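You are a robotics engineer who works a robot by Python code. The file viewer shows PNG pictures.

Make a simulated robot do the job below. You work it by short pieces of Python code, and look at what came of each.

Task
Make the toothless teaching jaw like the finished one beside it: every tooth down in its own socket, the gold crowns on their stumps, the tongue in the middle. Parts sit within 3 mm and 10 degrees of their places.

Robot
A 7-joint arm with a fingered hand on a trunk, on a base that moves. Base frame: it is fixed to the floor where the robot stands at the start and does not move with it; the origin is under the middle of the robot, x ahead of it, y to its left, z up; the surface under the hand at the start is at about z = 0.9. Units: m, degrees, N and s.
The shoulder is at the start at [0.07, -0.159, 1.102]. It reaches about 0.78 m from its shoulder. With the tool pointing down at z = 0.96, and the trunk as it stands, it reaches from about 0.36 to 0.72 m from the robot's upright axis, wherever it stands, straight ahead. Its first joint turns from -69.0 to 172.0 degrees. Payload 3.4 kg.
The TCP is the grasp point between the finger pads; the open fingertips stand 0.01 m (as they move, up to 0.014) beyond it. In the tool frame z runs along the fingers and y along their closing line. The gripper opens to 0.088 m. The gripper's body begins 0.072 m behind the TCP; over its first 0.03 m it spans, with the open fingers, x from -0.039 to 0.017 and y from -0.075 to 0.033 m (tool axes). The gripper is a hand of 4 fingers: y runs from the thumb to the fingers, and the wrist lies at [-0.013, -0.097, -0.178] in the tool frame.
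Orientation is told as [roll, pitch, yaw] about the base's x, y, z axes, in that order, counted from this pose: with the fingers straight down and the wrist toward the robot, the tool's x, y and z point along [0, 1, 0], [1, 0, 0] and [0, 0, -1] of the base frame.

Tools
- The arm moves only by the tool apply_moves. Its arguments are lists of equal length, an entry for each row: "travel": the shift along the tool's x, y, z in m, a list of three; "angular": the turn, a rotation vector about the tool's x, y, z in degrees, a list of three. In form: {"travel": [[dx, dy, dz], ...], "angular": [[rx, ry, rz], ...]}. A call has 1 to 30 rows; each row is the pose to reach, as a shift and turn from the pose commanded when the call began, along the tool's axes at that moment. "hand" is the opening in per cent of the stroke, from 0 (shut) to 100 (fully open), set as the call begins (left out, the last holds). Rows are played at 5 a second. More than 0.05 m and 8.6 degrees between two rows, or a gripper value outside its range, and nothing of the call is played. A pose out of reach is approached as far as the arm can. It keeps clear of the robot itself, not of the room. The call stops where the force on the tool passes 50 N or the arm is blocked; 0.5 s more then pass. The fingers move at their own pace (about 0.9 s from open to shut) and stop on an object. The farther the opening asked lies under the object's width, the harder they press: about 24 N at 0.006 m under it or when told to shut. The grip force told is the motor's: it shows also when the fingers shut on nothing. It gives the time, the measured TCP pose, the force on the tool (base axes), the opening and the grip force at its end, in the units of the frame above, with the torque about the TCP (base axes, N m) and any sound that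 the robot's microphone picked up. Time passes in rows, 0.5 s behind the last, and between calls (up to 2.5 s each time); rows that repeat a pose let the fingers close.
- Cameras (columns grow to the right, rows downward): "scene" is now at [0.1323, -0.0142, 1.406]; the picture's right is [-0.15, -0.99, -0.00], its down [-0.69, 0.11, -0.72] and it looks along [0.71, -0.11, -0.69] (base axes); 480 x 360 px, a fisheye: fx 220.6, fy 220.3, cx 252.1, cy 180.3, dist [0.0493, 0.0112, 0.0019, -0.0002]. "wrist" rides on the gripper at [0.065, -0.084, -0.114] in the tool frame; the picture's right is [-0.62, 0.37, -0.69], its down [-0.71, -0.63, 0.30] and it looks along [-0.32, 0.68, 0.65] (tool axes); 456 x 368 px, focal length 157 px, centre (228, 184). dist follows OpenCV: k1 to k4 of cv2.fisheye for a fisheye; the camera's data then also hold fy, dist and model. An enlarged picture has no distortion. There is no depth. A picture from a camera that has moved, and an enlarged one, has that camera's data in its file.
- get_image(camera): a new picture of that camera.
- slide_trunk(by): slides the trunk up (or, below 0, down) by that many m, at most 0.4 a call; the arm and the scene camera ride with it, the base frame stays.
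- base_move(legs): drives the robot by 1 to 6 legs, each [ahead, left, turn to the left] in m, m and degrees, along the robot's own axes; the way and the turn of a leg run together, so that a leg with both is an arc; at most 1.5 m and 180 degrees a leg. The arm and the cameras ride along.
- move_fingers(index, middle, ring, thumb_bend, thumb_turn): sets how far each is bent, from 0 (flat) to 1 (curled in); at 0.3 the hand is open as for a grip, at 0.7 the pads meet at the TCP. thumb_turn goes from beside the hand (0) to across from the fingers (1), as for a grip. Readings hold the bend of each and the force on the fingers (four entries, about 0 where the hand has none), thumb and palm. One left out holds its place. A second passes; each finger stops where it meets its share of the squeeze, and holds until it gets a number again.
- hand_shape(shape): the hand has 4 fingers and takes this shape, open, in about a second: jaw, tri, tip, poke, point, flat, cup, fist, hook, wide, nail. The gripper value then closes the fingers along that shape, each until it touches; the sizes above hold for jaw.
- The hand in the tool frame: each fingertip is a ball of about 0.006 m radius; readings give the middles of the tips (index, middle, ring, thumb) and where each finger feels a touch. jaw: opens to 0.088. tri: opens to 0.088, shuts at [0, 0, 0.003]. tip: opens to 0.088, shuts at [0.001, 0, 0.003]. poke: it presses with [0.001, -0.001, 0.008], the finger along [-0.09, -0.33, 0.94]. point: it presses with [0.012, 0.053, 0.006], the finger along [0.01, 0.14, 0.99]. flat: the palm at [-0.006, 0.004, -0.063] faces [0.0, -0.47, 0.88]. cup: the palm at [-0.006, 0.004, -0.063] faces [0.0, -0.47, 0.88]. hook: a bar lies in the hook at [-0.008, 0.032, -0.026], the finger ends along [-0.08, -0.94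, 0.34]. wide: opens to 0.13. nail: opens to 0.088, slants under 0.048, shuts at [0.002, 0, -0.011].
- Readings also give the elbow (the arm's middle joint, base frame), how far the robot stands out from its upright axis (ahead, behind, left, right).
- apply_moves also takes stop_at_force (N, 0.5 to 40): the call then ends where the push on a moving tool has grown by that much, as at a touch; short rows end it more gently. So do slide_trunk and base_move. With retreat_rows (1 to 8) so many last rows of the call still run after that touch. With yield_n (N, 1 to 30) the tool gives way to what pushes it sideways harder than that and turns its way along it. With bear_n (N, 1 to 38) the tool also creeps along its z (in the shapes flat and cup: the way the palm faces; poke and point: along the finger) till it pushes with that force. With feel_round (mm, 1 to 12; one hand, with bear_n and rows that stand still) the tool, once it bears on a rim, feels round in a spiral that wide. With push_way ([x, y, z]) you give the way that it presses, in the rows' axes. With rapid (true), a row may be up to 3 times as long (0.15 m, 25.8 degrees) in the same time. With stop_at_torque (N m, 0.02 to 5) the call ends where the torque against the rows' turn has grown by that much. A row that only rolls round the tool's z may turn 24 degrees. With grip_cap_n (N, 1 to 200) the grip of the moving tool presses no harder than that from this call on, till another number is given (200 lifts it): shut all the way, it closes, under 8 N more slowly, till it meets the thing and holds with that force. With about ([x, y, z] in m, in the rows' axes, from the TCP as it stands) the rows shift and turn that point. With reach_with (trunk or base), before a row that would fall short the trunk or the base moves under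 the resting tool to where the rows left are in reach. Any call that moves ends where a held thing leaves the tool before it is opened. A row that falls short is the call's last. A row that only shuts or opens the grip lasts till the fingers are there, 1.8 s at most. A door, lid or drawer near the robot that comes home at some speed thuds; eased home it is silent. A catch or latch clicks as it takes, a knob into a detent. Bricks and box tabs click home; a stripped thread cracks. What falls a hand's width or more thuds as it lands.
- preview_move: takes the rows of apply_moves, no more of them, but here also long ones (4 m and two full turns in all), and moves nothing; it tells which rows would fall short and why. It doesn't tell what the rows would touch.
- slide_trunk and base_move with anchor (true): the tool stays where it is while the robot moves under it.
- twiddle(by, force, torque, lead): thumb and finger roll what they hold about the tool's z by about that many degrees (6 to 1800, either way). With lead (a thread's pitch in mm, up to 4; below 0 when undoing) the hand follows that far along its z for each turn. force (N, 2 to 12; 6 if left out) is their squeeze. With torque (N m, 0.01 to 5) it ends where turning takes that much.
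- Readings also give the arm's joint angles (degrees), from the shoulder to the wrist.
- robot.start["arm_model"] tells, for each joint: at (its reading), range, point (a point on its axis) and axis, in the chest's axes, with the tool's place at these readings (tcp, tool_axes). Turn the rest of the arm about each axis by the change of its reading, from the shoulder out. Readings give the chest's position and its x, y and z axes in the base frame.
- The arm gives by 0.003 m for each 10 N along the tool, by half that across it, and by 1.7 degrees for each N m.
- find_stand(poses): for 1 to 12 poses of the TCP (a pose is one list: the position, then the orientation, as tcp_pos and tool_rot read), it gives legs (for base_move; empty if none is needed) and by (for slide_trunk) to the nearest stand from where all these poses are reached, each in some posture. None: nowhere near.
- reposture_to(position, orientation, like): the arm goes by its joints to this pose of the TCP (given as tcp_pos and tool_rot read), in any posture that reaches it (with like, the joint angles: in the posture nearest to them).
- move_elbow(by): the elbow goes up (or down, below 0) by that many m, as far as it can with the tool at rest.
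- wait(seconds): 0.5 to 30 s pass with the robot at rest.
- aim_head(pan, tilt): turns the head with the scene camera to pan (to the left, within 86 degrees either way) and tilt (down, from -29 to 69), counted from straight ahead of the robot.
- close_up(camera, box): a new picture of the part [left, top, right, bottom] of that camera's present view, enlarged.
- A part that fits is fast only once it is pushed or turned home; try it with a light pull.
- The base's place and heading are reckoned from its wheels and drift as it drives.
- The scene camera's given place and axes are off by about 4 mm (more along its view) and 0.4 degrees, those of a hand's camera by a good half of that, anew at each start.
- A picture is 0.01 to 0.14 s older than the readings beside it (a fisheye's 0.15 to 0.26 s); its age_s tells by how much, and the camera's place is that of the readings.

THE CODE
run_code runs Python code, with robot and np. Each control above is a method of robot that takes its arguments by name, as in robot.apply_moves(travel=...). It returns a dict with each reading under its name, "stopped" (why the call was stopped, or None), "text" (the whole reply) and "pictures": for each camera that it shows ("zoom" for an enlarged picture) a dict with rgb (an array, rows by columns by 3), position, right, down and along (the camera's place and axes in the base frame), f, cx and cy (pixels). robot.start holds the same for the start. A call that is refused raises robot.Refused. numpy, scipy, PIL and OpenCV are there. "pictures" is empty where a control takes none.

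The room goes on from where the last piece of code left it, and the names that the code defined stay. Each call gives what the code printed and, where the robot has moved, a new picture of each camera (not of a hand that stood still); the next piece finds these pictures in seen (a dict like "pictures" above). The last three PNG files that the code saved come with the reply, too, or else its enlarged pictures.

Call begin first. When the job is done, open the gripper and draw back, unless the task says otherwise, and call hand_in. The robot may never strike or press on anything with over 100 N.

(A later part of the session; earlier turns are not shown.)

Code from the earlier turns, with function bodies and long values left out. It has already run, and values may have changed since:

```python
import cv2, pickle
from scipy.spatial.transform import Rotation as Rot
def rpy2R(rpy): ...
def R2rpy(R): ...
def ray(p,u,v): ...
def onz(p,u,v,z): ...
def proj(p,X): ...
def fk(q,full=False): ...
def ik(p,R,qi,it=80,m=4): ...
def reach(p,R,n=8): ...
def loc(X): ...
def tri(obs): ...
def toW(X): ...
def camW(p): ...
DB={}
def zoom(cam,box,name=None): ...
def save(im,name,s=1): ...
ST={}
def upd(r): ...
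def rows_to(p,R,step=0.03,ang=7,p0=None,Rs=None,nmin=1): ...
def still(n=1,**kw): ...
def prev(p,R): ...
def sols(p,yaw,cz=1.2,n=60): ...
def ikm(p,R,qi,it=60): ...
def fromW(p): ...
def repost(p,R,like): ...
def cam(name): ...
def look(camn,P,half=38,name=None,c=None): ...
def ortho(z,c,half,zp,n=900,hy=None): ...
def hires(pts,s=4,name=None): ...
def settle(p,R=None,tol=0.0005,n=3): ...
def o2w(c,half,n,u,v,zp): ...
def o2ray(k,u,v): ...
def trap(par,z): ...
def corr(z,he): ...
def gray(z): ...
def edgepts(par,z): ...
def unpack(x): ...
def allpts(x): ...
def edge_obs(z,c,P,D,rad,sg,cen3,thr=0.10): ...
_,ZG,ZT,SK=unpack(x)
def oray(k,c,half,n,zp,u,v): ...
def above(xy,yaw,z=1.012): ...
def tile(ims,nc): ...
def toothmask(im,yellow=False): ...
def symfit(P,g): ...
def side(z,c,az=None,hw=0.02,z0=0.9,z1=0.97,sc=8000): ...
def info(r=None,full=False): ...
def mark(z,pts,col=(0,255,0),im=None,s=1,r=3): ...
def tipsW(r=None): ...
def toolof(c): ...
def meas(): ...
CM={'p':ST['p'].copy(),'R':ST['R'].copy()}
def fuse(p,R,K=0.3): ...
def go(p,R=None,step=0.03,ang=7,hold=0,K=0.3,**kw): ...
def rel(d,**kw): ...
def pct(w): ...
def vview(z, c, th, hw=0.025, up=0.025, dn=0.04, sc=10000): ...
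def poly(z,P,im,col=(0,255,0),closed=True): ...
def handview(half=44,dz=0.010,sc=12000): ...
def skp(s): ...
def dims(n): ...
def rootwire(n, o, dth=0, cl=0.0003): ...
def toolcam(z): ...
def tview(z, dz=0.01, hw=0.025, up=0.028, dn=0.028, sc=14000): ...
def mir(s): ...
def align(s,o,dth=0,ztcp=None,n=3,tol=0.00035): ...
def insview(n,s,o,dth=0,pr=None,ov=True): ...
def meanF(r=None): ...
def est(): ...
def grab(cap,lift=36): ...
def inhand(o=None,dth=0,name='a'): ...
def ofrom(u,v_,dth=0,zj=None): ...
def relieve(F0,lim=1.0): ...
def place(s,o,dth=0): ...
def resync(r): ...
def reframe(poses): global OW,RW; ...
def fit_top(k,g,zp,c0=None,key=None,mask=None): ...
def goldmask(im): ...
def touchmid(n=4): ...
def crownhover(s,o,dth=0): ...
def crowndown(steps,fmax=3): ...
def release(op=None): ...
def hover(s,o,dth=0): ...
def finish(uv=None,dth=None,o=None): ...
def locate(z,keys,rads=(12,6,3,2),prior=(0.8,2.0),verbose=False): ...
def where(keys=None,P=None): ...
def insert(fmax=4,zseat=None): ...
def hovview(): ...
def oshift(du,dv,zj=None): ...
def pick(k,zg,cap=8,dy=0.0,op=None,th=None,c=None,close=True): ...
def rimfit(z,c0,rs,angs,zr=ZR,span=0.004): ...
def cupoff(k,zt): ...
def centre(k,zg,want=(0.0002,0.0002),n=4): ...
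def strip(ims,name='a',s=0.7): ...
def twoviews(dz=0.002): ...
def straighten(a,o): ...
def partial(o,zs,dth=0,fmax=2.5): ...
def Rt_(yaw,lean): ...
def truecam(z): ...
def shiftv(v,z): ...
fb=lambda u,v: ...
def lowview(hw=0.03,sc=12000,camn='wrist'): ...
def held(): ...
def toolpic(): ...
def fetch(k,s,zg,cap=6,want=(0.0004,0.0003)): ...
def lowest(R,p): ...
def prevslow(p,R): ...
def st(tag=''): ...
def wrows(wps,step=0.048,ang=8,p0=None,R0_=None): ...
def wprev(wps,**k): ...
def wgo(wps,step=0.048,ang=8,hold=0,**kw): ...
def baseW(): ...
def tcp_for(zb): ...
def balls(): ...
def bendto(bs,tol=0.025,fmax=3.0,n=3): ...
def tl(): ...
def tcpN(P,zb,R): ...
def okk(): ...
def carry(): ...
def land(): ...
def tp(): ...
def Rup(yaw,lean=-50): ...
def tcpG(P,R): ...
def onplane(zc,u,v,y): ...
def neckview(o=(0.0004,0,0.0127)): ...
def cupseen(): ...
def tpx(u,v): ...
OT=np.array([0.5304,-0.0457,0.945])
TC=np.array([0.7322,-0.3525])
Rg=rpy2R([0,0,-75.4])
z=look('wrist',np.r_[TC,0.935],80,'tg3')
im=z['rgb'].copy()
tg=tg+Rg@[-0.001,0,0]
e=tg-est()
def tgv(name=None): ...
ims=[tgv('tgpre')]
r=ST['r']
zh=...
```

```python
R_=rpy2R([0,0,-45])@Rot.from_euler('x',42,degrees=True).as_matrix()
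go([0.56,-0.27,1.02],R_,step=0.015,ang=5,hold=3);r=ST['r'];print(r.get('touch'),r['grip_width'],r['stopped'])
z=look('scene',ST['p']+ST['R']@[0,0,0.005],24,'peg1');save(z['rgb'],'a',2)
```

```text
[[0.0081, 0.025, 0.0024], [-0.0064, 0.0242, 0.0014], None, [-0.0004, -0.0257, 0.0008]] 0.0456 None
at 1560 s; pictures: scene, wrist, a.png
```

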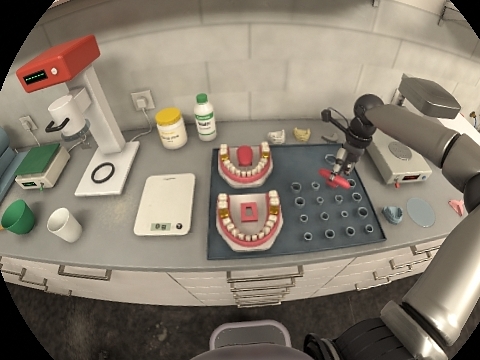

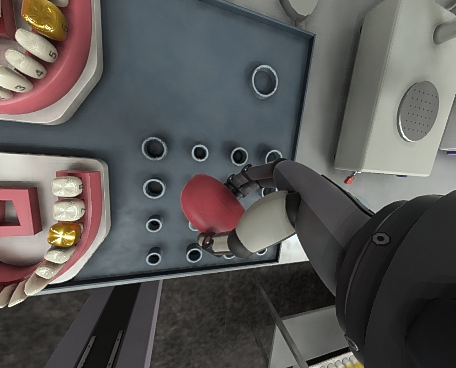

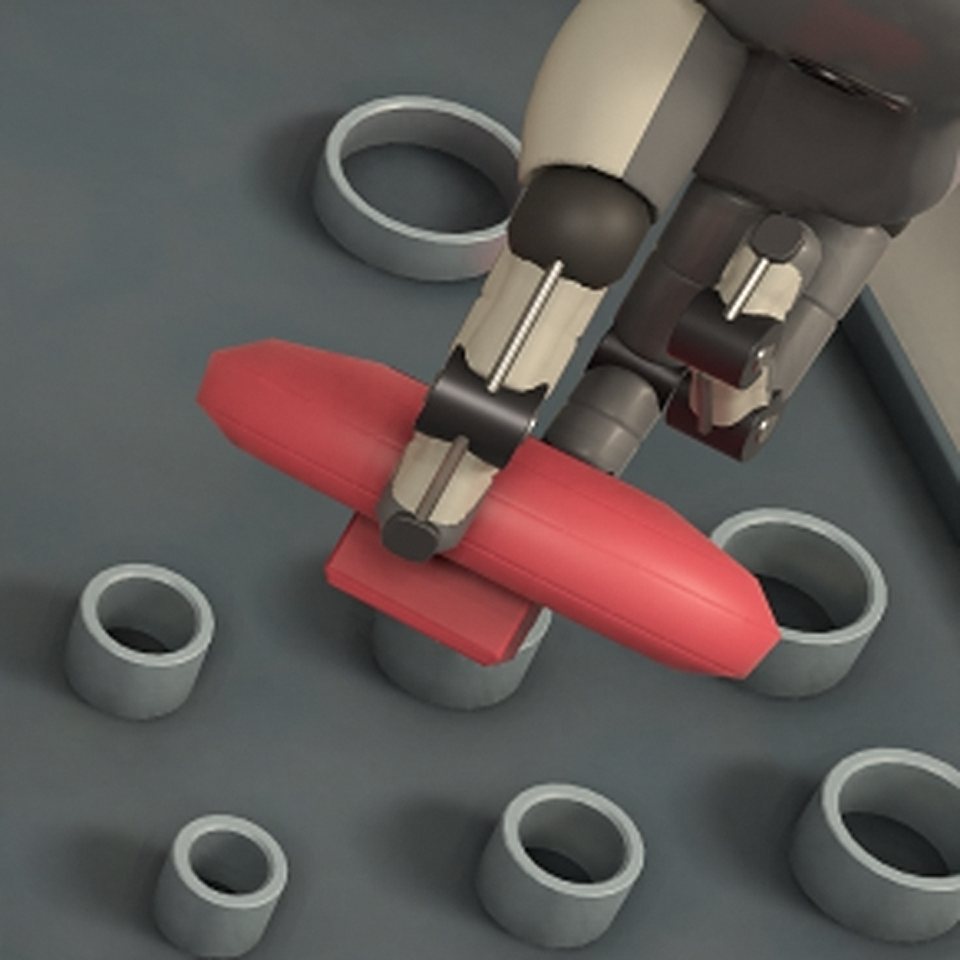

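```python
def tooloverlay(z,s=2):
    im=cv2.resize(z['rgb'],None,fx=s,fy=s,interpolation=cv2.INTER_CUBIC);p,R=z['tp'],z['tR']
    for i in (0,1,3):
        u,v=proj(z,p+R@ST['r']['fingertips'][i])*s;cv2.circle(im,(int(u),int(v)),int(s*0.006*z['f']/np.linalg.norm(p-z['position'])),(0,255,0),1)
    return im
R_=rpy2R([0,0,-35])@Rot.from_euler('x',42,degrees=True).as_matrix()
go([0.54,-0.25,1.03],R_,step=0.015,ang=5,hold=3);z=look('scene',ST['p']+ST['R']@[0,0,0.005],24,'peg2');z['tp']=est();save(tooloverlay(z),'a')
R_=rpy2R([0,0,-35])@Rot.from_euler('x',75,degrees=True).as_matrix();print(prev([0.54,-0.25,1.03],R_)[:100])
go([0.54,-0.25,1.03],R_,step=0.015,ang=5,hold=3);r=ST['r'];print(r.get('touch'),r['grip_width'],r['stopped'])
z=look('scene',ST['p']+ST['R']@[0,0,0.005],24,'peg3');z['tp']=est();save(tooloverlay(z),'b')
for k in ('peg2','peg3'):
    z=DB[k];d=z['tp']-z['position'];print((z['tR'].T@d/np.linalg.norm(d)).round(3),np.linalg.norm(d),z['f'])
```

```text
every row is in reach
fingertips at the last pose, as now bent (base frame): [[0.64, -0.108, 1.0], [
[[0.0073, 0.0253, 0.0032], [-0.0073, 0.0238, 0.0013], None, [-0.0004, -0.0255, 0.0003]] 0.0456 None
[0.014 0.998 0.068] 0.5766515738327829 1790.6
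[ 0.017  0.875 -0.485] 0.5767315870406118 1790.6
at 1563 s; pictures: scene, wrist, a.png, b.png
```

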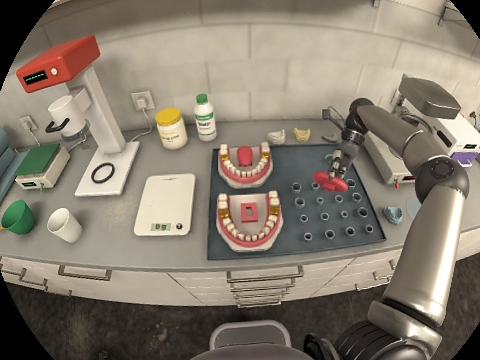

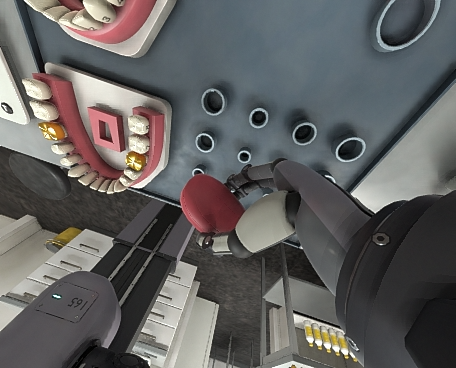

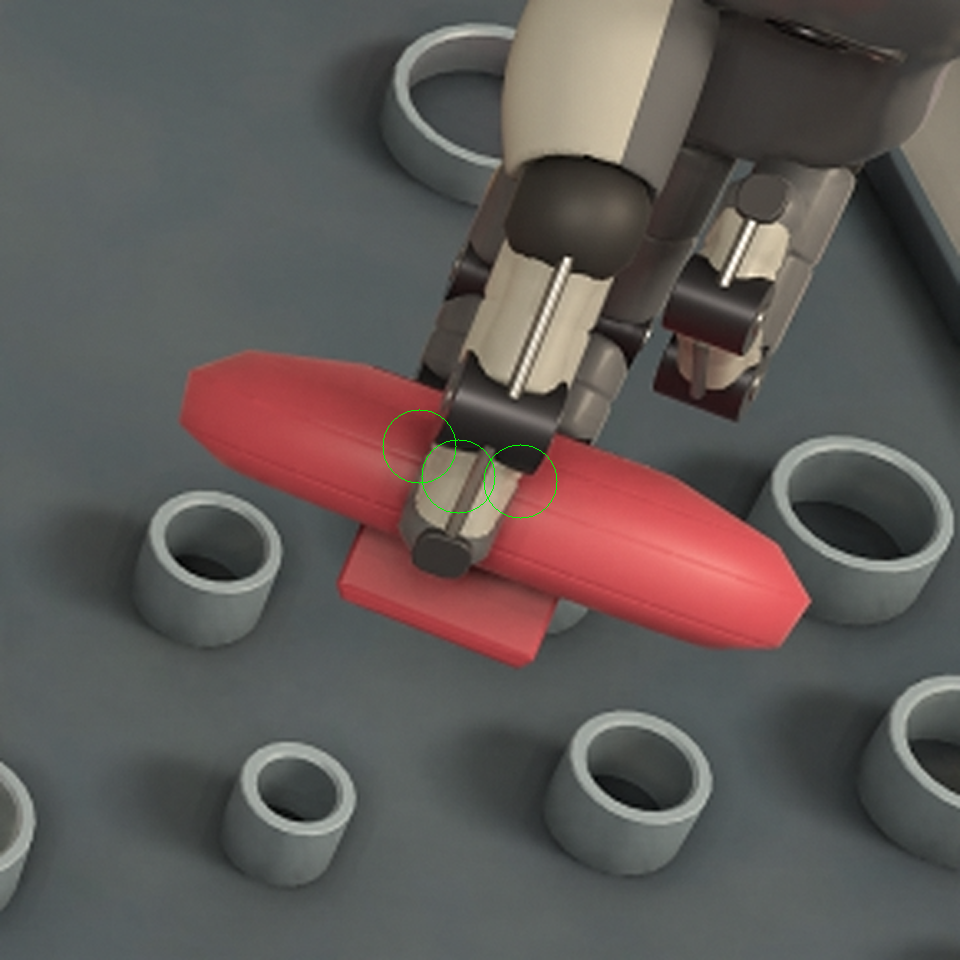

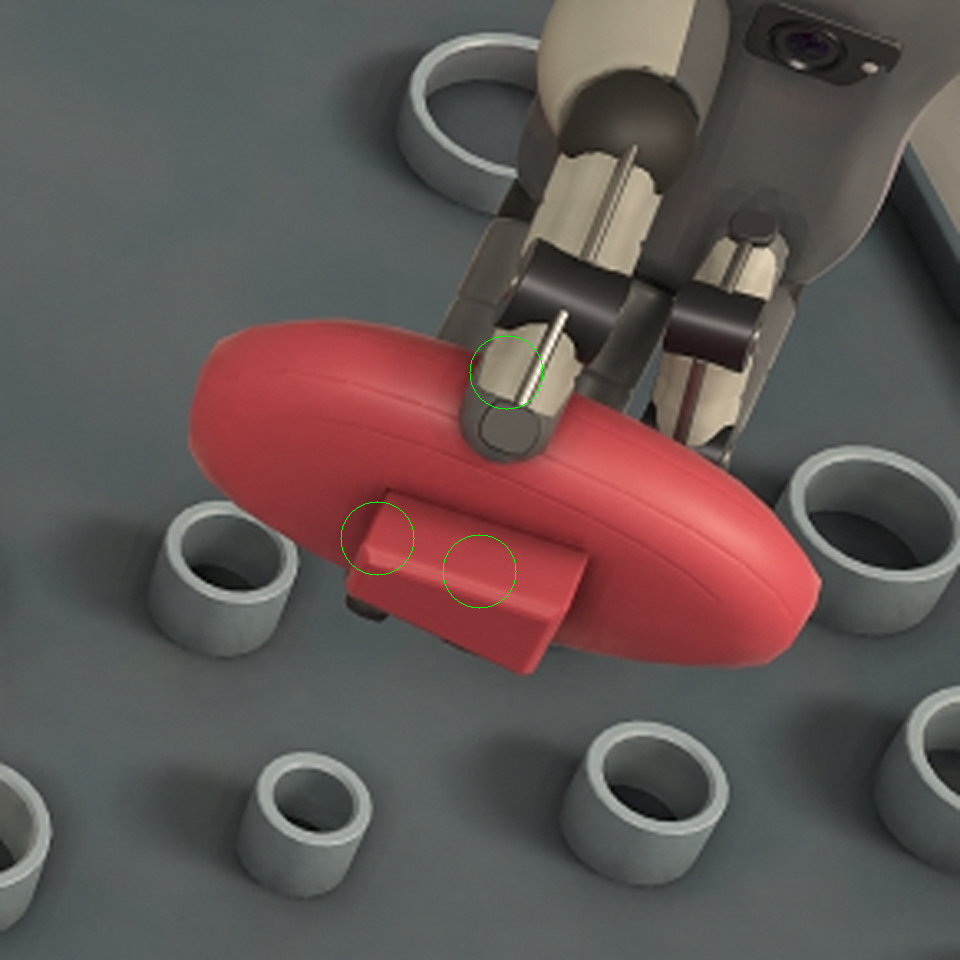

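```python
z=DB['peg2'];a,b=proj(z,np.array([z['tp']+z['tR']@[0.012,-0.007,0.019],z['tp']+z['tR']@[-0.018,-0.011,0.019]]));print('model bottom edge slope',np.degrees(np.arctan2(*(b-a)[::-1])))
a,b=proj(z,np.array([z['tp']+z['tR']@[-0.018,-0.011,0.008],z['tp']+z['tR']@[-0.018,-0.011,0.019]]));print('model vertical',np.degrees(np.arctan2(*(b-a)[::-1]))-90)
go([0.56,-0.24,1.02],-90,step=0.015,ang=6,hold=2);r=ST['r'];print(r.get('touch'),r['grip_width'],r['stopped'])
zg=look('wrist',ST['p']+ST['R']@[0.006,0,-0.011],38,'groove');save(zg['rgb'],'a',2)
q=toolcam(DB['tgheld']);q['position']=q['position']+[0,0,0.0027]
for zz in (-0.008,-0.009,-0.010,-0.011):
    A,B=onz(q,296,332,zz),onz(q,387,428,zz);print(zz,(A*1e3).round(1),(B*1e3).round(1),np.degrees(np.arctan2(*(A-B)[1::-1])).round(1))
```

```text
model bottom edge slope 23.13468888107042
model vertical 24.71929139122325
[[0.0078, 0.0249, 0.003], [-0.0068, 0.0237, 0.0013], None, [-0.0001, -0.0261, 0.0001]] 0.0454 None
-0.008 [17.3  3.2 -8. ] [-17.    3.4  -8. ] -0.4
-0.009 [17.8  2.3 -9. ] [-16.2   2.6  -9. ] -0.4
-0.01 [ 18.2   1.5 -10. ] [-15.4   1.7 -10. ] -0.4
-0.011 [ 18.7   0.7 -11. ] [-14.6   0.9 -11. ] -0.4
at 1567 s; pictures: scene, wrist, a.png
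```

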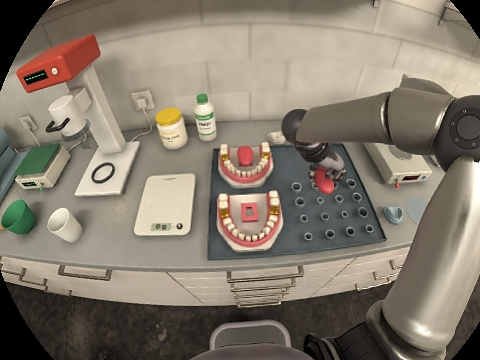

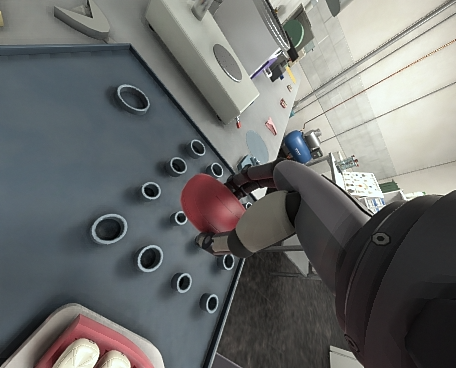

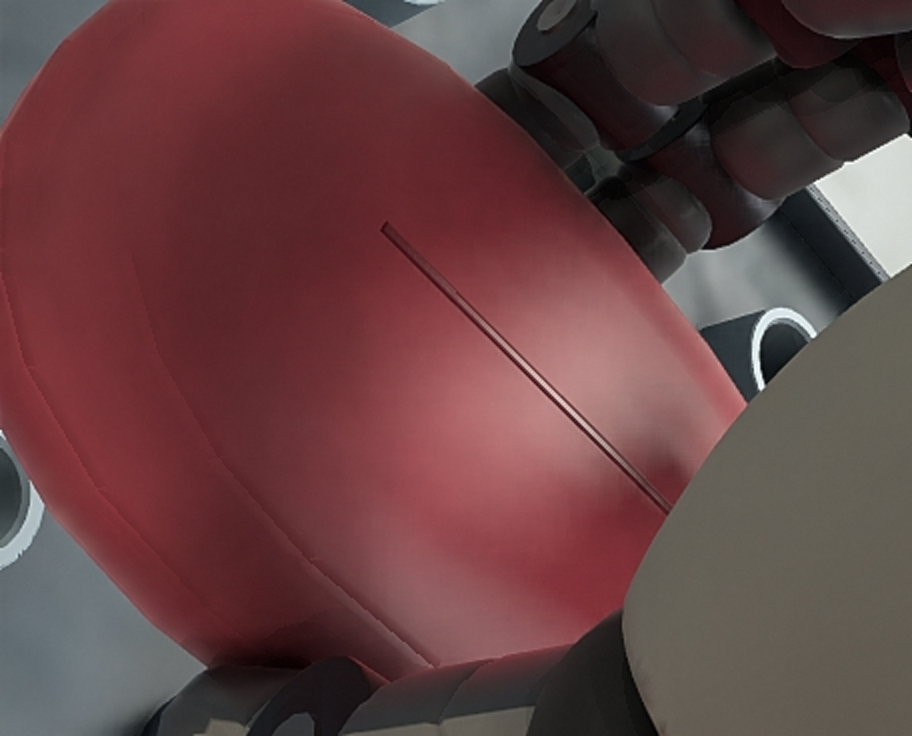

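```python
Qt=Rot.from_euler('xyz',[2.3,-1.5,0.5],degrees=True).as_matrix();pegb=np.array([-0.0035,-0.0014,0.0180])
RTg=rpy2R([0,0,-90.4])@Qt.T;ST_=np.array([*SK['T'][:2],ZT])
def tg_at(h,dx=0,dy=0,R=None):
    R=RTg if R is None else R;return ST_+[dx,dy,h]-R@pegb
def blockview(fit=True,half=45):
    z=look('wrist',ST_+[0.008,0.006,0],half);c=locate(z,['T','TB'],rads=(14,8,4,2),prior=(1.5,2)) if fit else z
    im=cv2.resize(z['rgb'],None,fx=2,fy=2,interpolation=cv2.INTER_CUBIC)
    for k in ('T','TB'):
        cv2.polylines(im,[np.round(proj(c,trap(SK[k],ZT))*2*16).astype(np.int32)],True,(0,255,0),1,cv2.LINE_AA,4)
    return z,c,im
go([0.55,-0.15,1.04],-90,step=0.02);go(tg_at(0.08),RTg,step=0.02,hold=3,K=0.5);info()
z,c,im=blockview(half=60);pt,Rt=toolof(c);print(c['fit'],c['x'].round(1),'peg err',((pt+Rt@pegb-ST_)*1e3).round(1),R2rpy(Rt@Qt).round(1));save(im,'a')
```

```text
p [ 534.5  -46.2 1038.1] rpy [  1.4  -2.5 -89.9] F [-0.1 -0.9  0.1] w 0.0454 gf 4.7 stop None
    ['mean force: [0.03, -0.08, -0.47]', 'touch: [[0.0076, 0.0259, 0.0033], [-0.0073, 0.024, 0.0016], -, [0.0002, -0.0267, -0.0004]]']
(43, 0.24) [ 2.2 -0.5  3.3  0.2  0.2  0. ] peg err [-0.2 -2.1 79.3] [ -0.2  -0.2 -90.5]
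at 1571 s; pictures: scene, wrist, a.png
```

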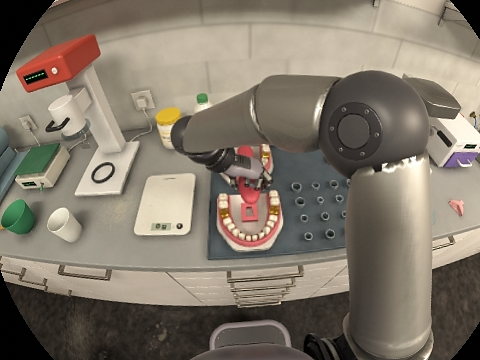

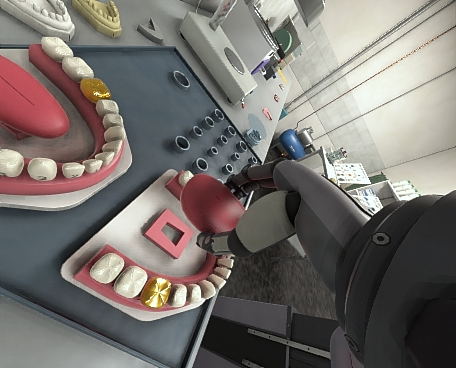

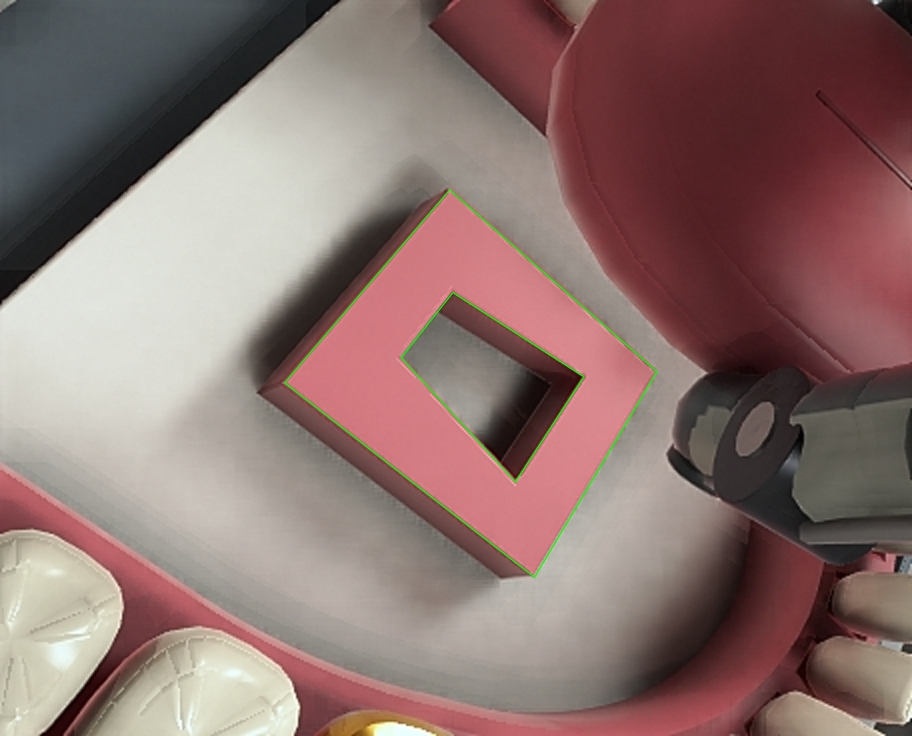

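```python
pegb=np.array([-0.0035,-0.0014,0.0170]);ims=[]
def pegerr():
    z,c,im=blockview(half=60);pt,Rt=toolof(c);e=pt+Rt@pegb-ST_;print(c['fit'],'peg',(e*1e3).round(1),'arm',((est()+ST['R']@pegb-ST_)*1e3).round(1),R2rpy(Rt@Qt).round(1),ST['F'].round(1));return e,im
e,im=pegerr()
for h in (0.05,0.03,0.03,0.015):
    go(CM['p']+[-e[0],-e[1],h-e[2]],step=0.006,hold=3,K=0,stop_at_force=2.5)
    if ST['r']['stopped']: info();break
    e,im=pegerr();ims.append(im)
save(np.hstack([ims[-2],ims[-1]]),'a')
```

```text
(43, 0.23) peg [-0.2 -2.  80.3] arm [ 1.5  0.8 81.2] [ -0.2  -0.2 -90.5] [-0.1 -0.9  0.1]
(38, 0.22) peg [-0.8 -0.  51.2] arm [ 0.3  1.3 51.4] [ -0.2  -0.2 -90.5] [ 0.2 -0.6 -0.2]
(22, 0.27) peg [ 0.6  0.2 33.2] arm [ 0.8  1.  29.3] [ -0.2  -0.1 -90.4] [ 0.3 -0.3 -0.9]
(21, 0.23) peg [ 0.2 -0.2 30. ] arm [ 0.5  0.6 27.2] [ -0.2  -0.1 -90.4] [ 0.5  0.1 -0.2]
(8, 0.2) peg [-0.3 -0.9 13.6] arm [ 0.7  0.  11.9] [ -0.1  -0.2 -90.6] [-0.8 -0.8  0.1]
at 1577 s; pictures: scene, wrist, a.png
```

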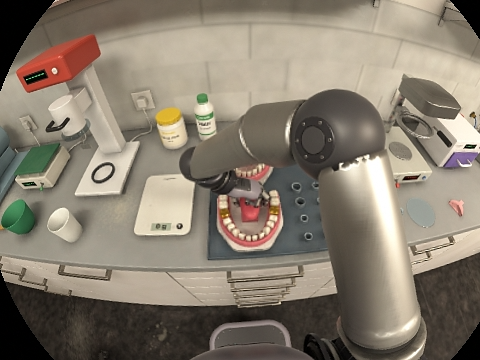

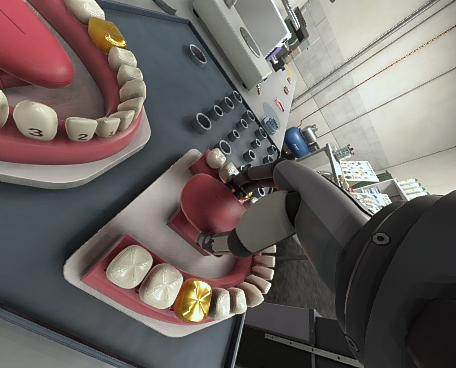

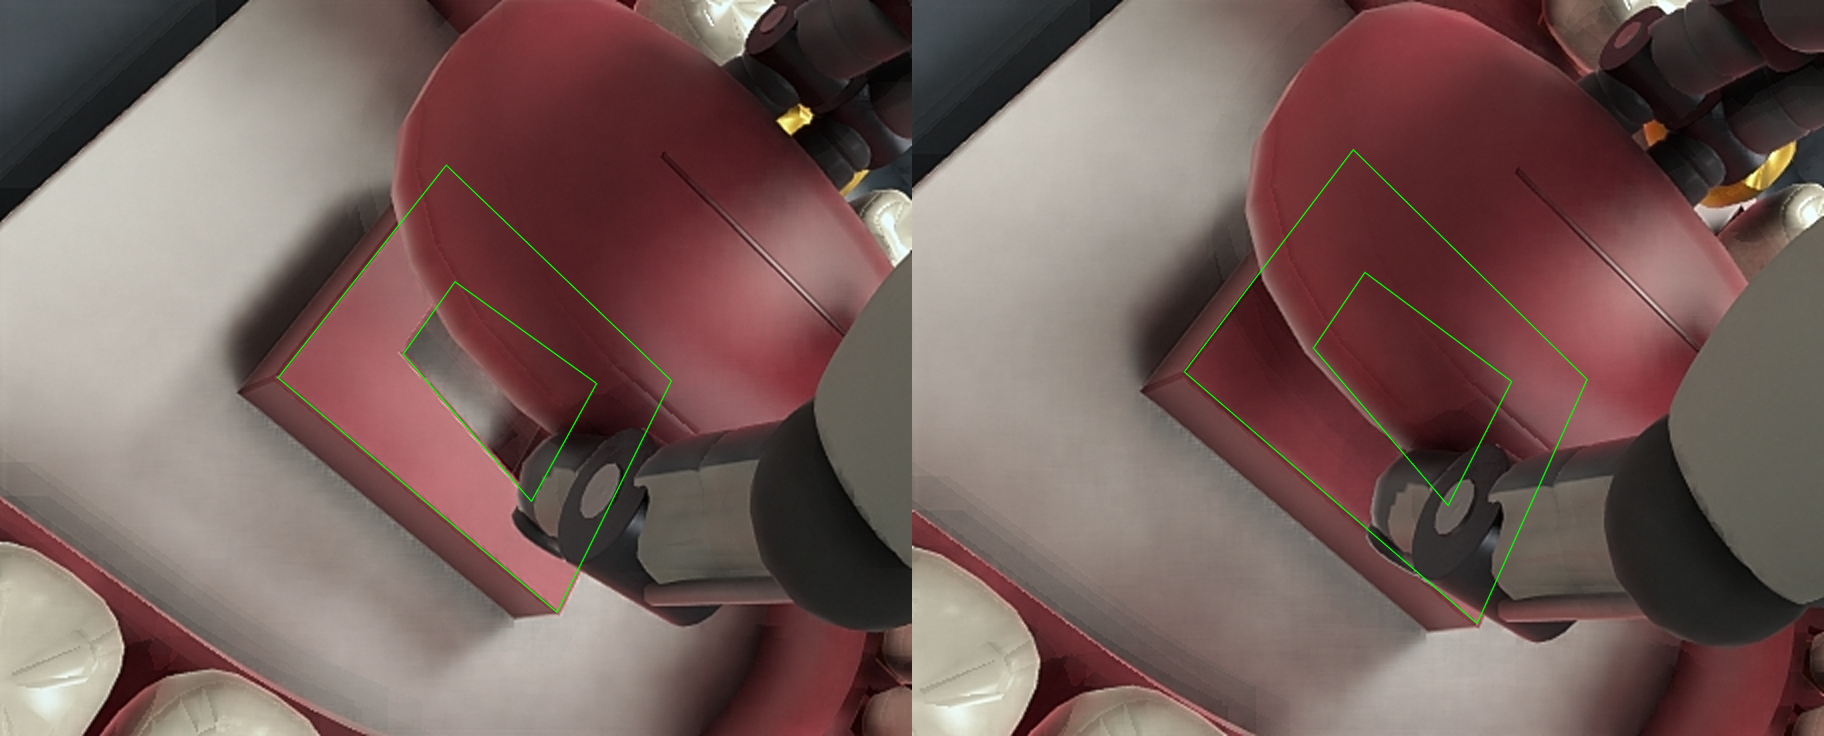

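```python
def rep():
    r=ST['r'];print('arm peg',((est()+ST['R']@pegb-ST_)*1e3).round(1),'F',meanF().round(2),'M',ST['M'].round(3),r['grip_width'],r.get('touch'),(r['stopped'] or '')[:40])
rel([0.1,0.5,-8.5],step=0.003,hold=3,stop_at_force=1.5);rep();z,c,i0=blockview(fit=False,half=60)
for k in range(4):
    rel([0,0,-2.5],step=0.00125,hold=4,stop_at_force=1.5);rep()
    if ST['r']['stopped'] or meanF()[2]>0.8: break
z,c,i1=blockview(fit=False,half=60);save(np.hstack([i0,i1]),'a')
```

```text
arm peg [2.5 0.9 2.2] F [-0.2  -0.15 -0.74] M [-0.031  0.018  0.02 ] 0.0454 [[0.0079, 0.0241, 0.0023], [-0.0069, 0.0237, 0.0017], None, [-0.0003, -0.0259, -0.0002]] 
arm peg [ 0.9  1.6 -0.3] F [-0.05  0.22 -0.53] M [-0.009  0.018 -0.03 ] 0.0454 [[0.0083, 0.0246, 0.0028], [-0.0072, 0.024, 0.0018], None, [-0.0003, -0.0264, -0.0005]] 
arm peg [ 1.   1.7 -2.1] F [ 0.34  0.03 -0.52] M [-0.009  0.018 -0.03 ] 0.0454 [[0.0074, 0.0249, 0.0035], [-0.0077, 0.0235, 0.0024], None, [0.0005, -0.0262, -0.0002]] 
arm peg [ 0.7  1.4 -4.8] F [ 0.19  0.13 -0.59] M [ 0.013 -0.005  0.01 ] 0.0454 [[0.0079, 0.0249, 0.003], [-0.0065, 0.0244, 0.0016], None, [-0.0004, -0.0257, -0.0004]] 
arm peg [ 0.9  0.8 -7.4] F [-0.51 -1.22 -0.13] M [-0.036 -0.04  -0.01 ] 0.0452 [[0.0088, 0.0252, 0.0028], [-0.0058, 0.0241, 0.0024], None, [0.0007, -0.0261, -0.0001]]
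at 1584 s; pictures: scene, wrist, a.png
```

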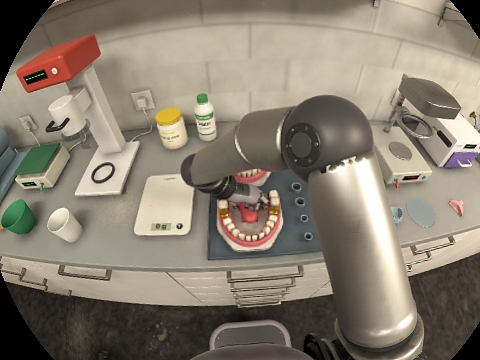

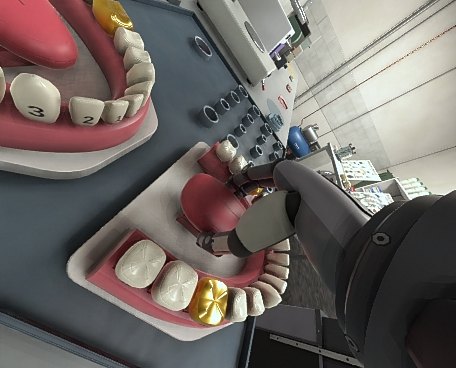

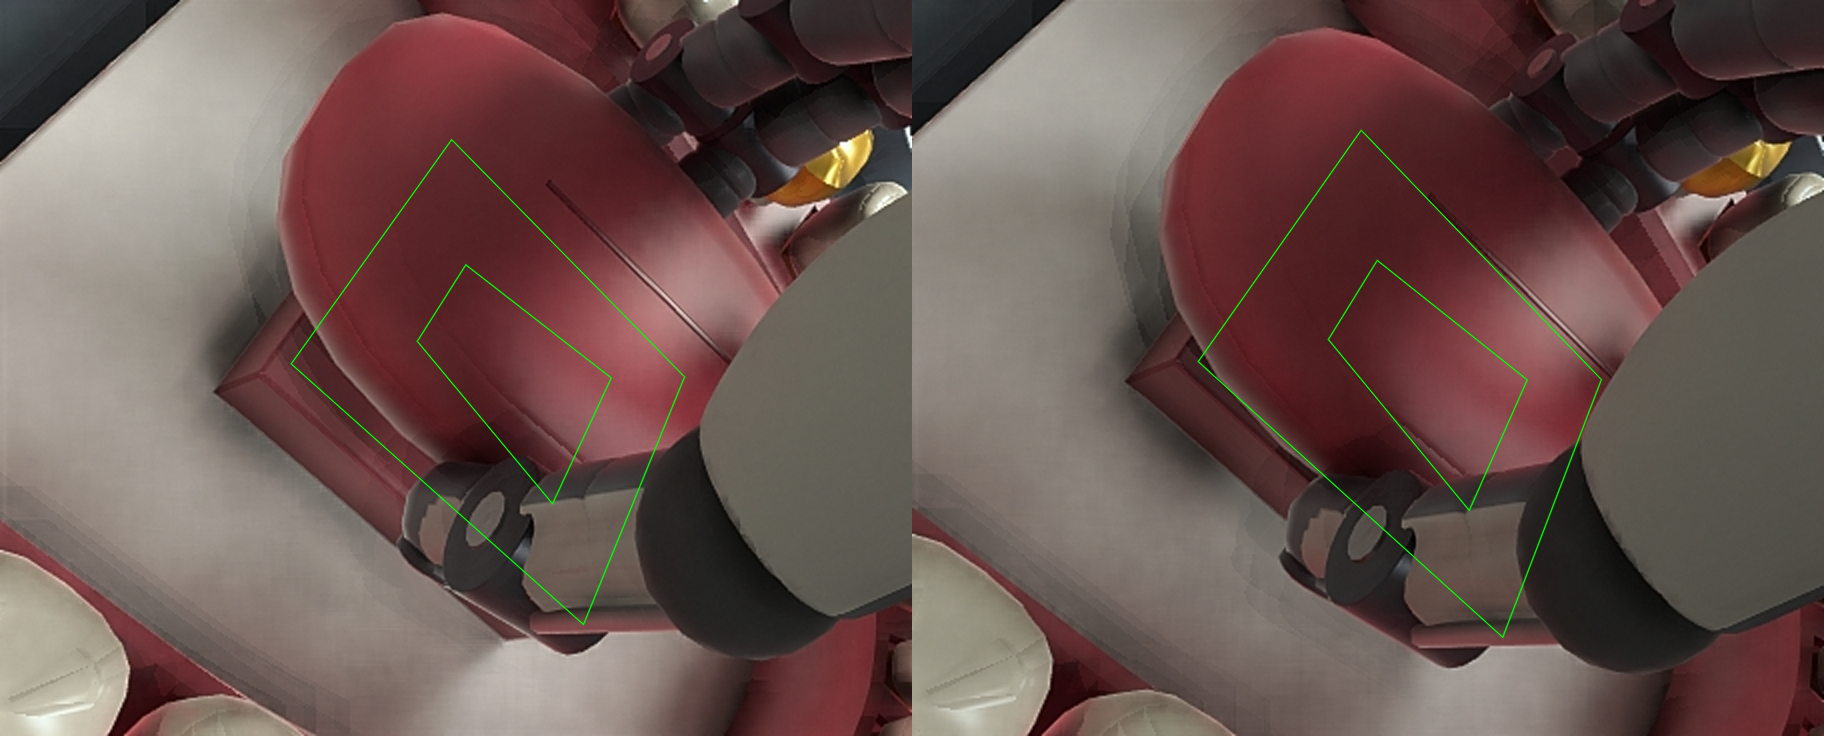

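```python
rel([-0.2,-0.5,0],hold=4);rep()
for k in range(6):
    rel([0,0,-2.0],step=0.001,hold=4,stop_at_force=1.5);rep();F=meanF()
    if ST['r']['stopped'] or F[2]>1.0: break
    if np.hypot(*F[:2])>0.9: rel([np.clip(F[0]/3,-.5,.5),np.clip(F[1]/3,-.5,.5),0],hold=3)
z,c,i1=blockview(fit=False,half=60);save(i1,'a');save(look('scene',ST_,22)['rgb'],'b',2)
```

```text
arm peg [-0.   1.1 -8.1] F [-0.11 -0.39 -0.13] M [ 0.023  0.022 -0.01 ] 0.0452 [[0.0086, 0.0251, 0.0031], [-0.0078, 0.0243, 0.0018], None, [0.0004, -0.0265, -0.0008]] 
arm peg [-0.3  1.2 -9.9] F [-0.27 -1.06 -0.58] M [-0.035  0.027 -0.06 ] 0.0452 [[0.0078, 0.0252, 0.0031], [-0.0071, 0.0241, 0.002], None, [0.0011, -0.0253, 0.0002]] 
arm peg [  0.1   1.5 -11.4] F [-0.15 -0.91 -0.44] M [-0.001 -0.045  0.01 ] 0.0452 [[0.0079, 0.0244, 0.0035], [-0.0065, 0.0242, 0.0023], None, [0.0015, -0.0265, -0.0006]] 
arm peg [  0.7   1.4 -12.8] F [0.13 0.05 0.6 ] M [-0.027 -0.013 -0.05 ] 0.0455 [[0.0082, 0.0251, 0.003], [-0.0069, 0.0237, 0.0016], None, [-0.0004, -0.0262, 0.0]] 
arm peg [  1.1   1.2 -13.2] F [-0.79  0.73 -0.4 ] M [-0.04  -0.008  0.   ] 0.0447 [[0.008, 0.0246, 0.0027], [-0.0063, 0.0242, 0.0025], None, [0.0, -0.0247, -0.0002]] stopped in row 4: the force on the tool
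at 1593 s; pictures: scene, wrist, a.png, b.png
```

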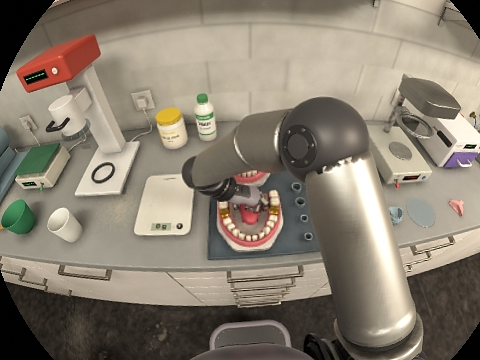

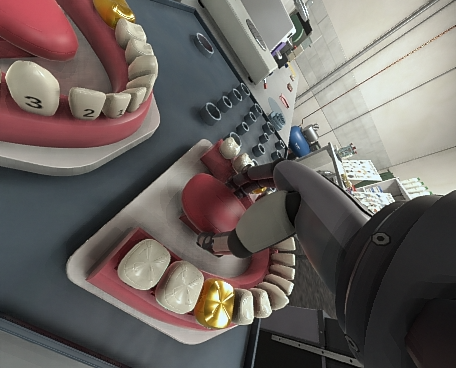

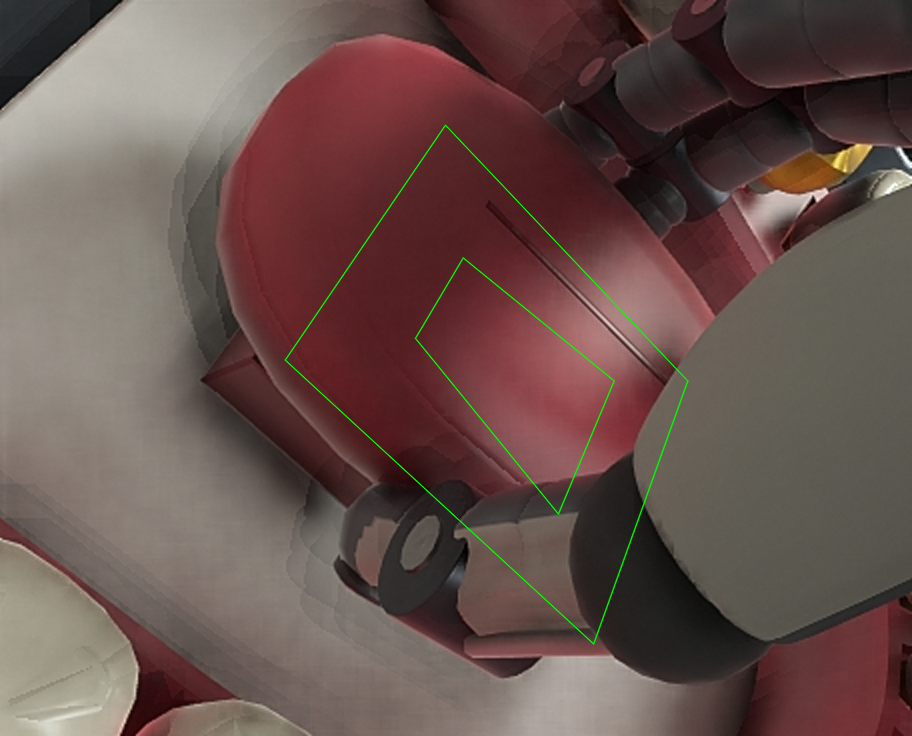

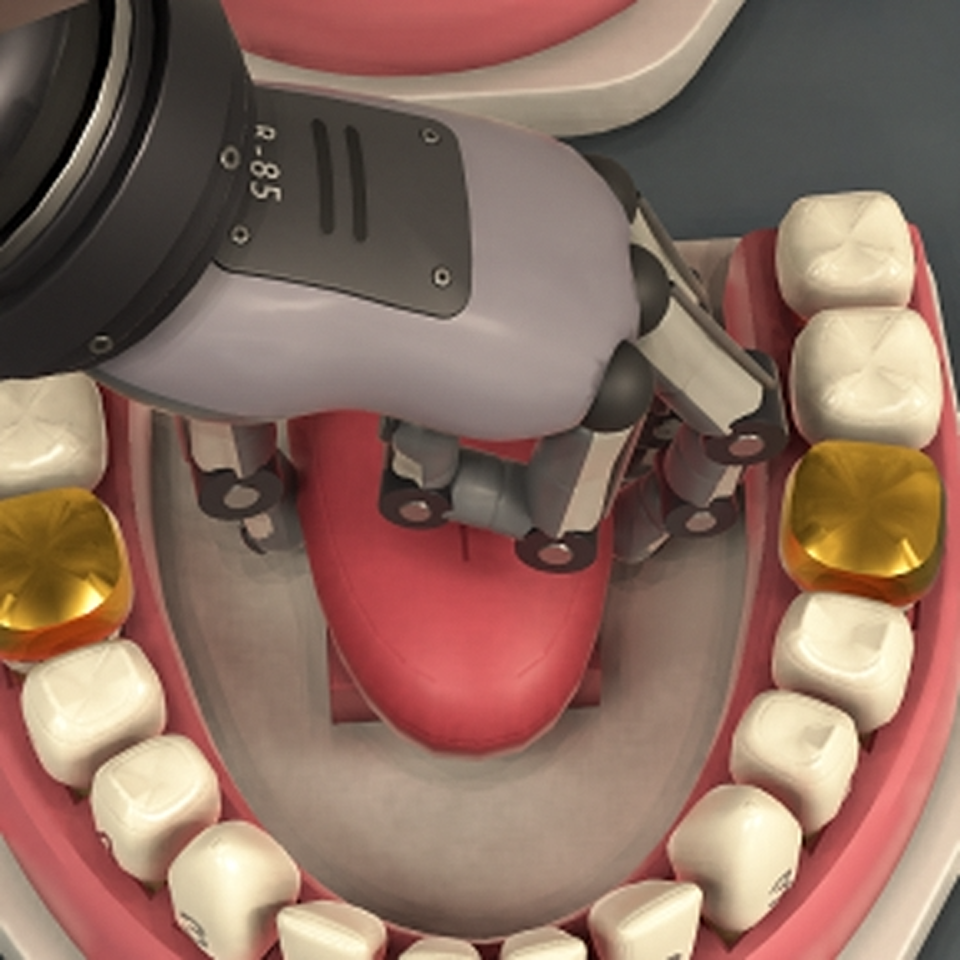

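```python
r=still(6,hand=pct(0.057));print(r.get('touch'),r['fingertips'],meanF().round(1))
rel([0,0,12],step=0.003,hold=1,stop_at_force=2);r=ST['r'];print(r.get('touch'),r['stopped'])
rel([0,0,65],step=0.01,hold=1,stop_at_force=4);info()
pa=above(OT,-100,1.045);go(pa,-100,hold=2)
z=hires([OT+[a,b,0.01] for a in(-0.1,0.06) for b in(-0.075,0.075)],s=3,name='ourtop2');save(ortho(z,OT-[0.025,0,0],0.09,0.955,900),'b')
save(look('scene',[0.61,-0.046,0.95],52)['rgb'],'a',2)
```

```text
None [[0.0066, 0.0336, 0.0036], [-0.0067, 0.0343, 0.0045], [-0.0204, -0.0067, -0.0471], [-0.0001, -0.0343, 0.0019]] [-0.1 -0.  -0. ]
None None
p [ 533.3  -45.3 1019.2] rpy [  1.4  -2.5 -89.9] F [0.4 0.8 0.4] w 0.0566 gf 0.0 stop None
at 1601 s; pictures: scene, wrist, b.png, a.png
```

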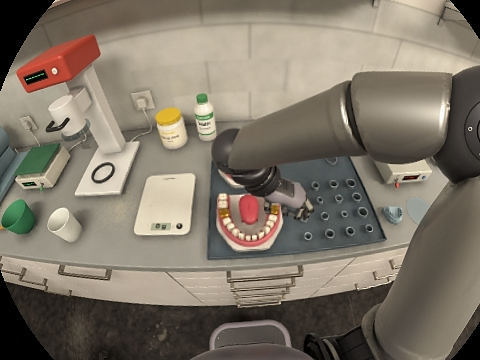

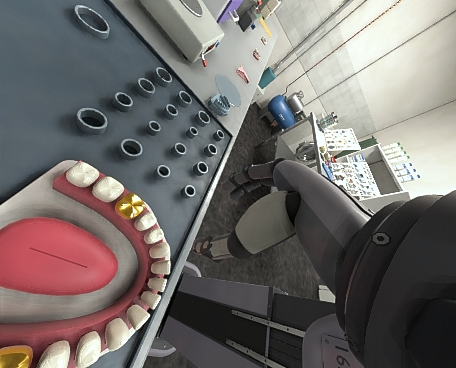

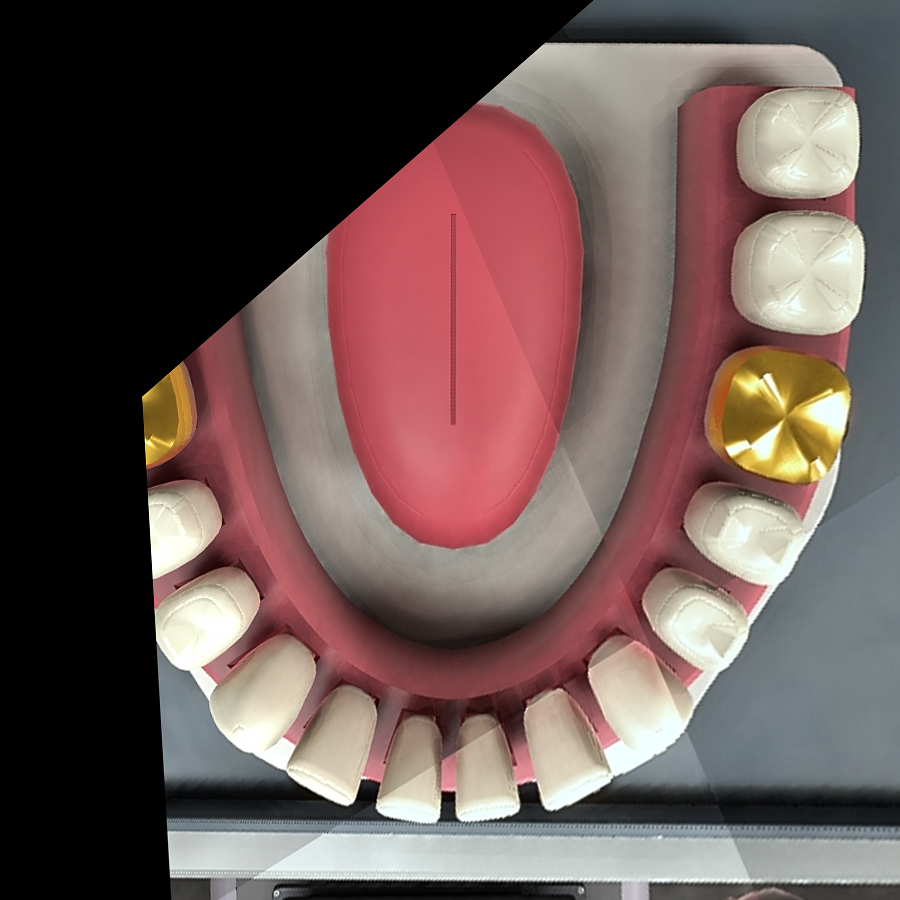

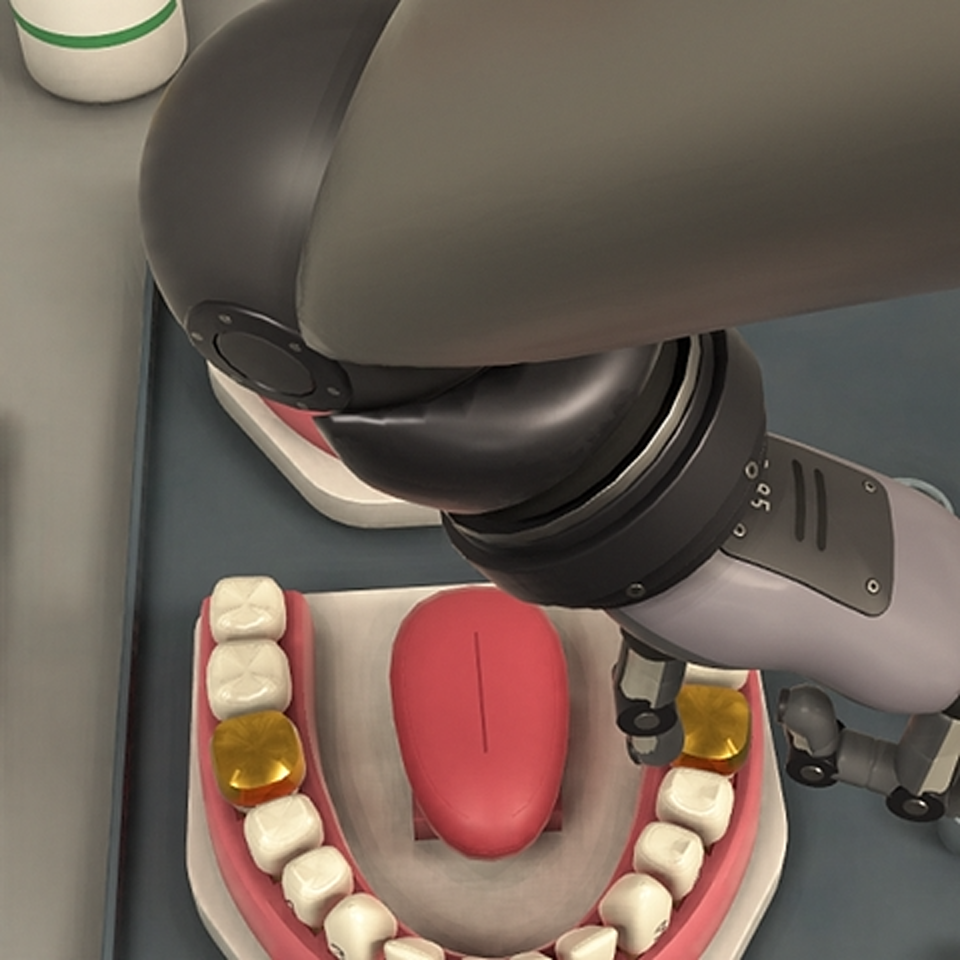

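```python
DR=np.array([0.2072,0.0007,0])
def pairview(tag,p,R,pts,s=4):
    out=[]
    for nm,d in (('our',0*DR),('ref',DR)):
        t=prev(np.array(p)+d,R)
        if not t.startswith('every'): print(tag,nm,t[:200]);return None
    for nm,d in (('our',0*DR),('ref',DR)):
        go(np.array(p)+d,R,step=0.02,hold=3,K=0.5,stop_at_force=4)
        e=np.array(p)+d-est()
        if np.linalg.norm(e)>0.001: go(CM['p']+0.8*e,K=0,hold=3)
        out.append(hires([np.array(q)+d for q in pts],s=s,name=tag+nm))
    return out
def virt(z,c,d,hw,up,dn,sc): return vview(z,np.array(c)+d,0,hw,up,dn,sc)['rgb']
go([0.47,-0.05,1.04],-60)
Lp=[[x,y,zz] for x,y in ((0.435,-0.04),(0.45,0.0),(0.5,0.035),(0.585,0.035),(0.585,-0.02)) for zz in (0.935,0.98)]
o_=pairview('L',[0.49,-0.005,1.015],Rt_(-50,25),Lp)
if o_:
    save(np.vstack([virt(o_[0],[0.51,0.005,0.958],0*DR,0.085,0.04,0.035,8000),virt(o_[1],[0.51,0.005,0.958],DR,0.085,0.04,0.035,8000)]),'a');print(o_[0]['position'],o_[1]['position']-DR)
```

```text
L ref would fall short: row 5 (row 5: joint 2 at its end (1 is at the shoulder); short by 0.027 m and 3.0 degrees; no clear posture reaches the last pose from here; it does with the base 0.1 m ahead and 0.0
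at 1603 s; pictures: scene, wrist
```

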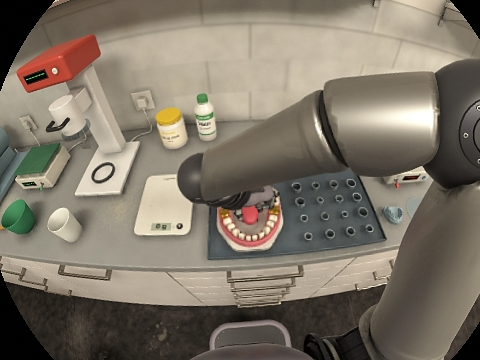

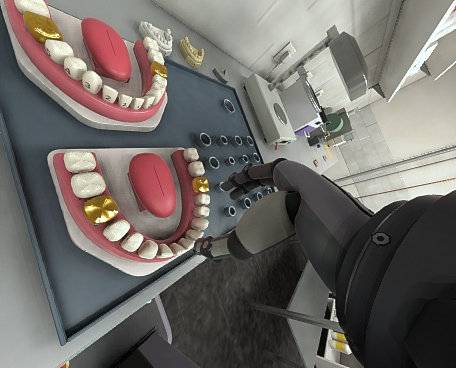

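```python
go([0.50,-0.16,1.05],-30)
resync(robot.base_move(legs=[[-0.01,0.16,0]]));print(toW(ST['r']['chest position']))
go([0.49,-0.02,1.04],-50)
o_=pairview('L',[0.49,-0.005,1.015],Rt_(-50,25),Lp)
if o_:
    save(np.vstack([virt(o_[0],[0.51,0.005,0.958],0*DR,0.085,0.04,0.035,8000),virt(o_[1],[0.51,0.005,0.958],DR,0.085,0.04,0.035,8000)]),'a');print(o_[0]['position'],o_[1]['position']-DR)
```

```text
[0.0655 0.1399 1.1477]
[0.5177 0.1272 1.0923] [0.5173 0.1286 1.0902]
at 1621 s; pictures: scene, wrist, a.png
```

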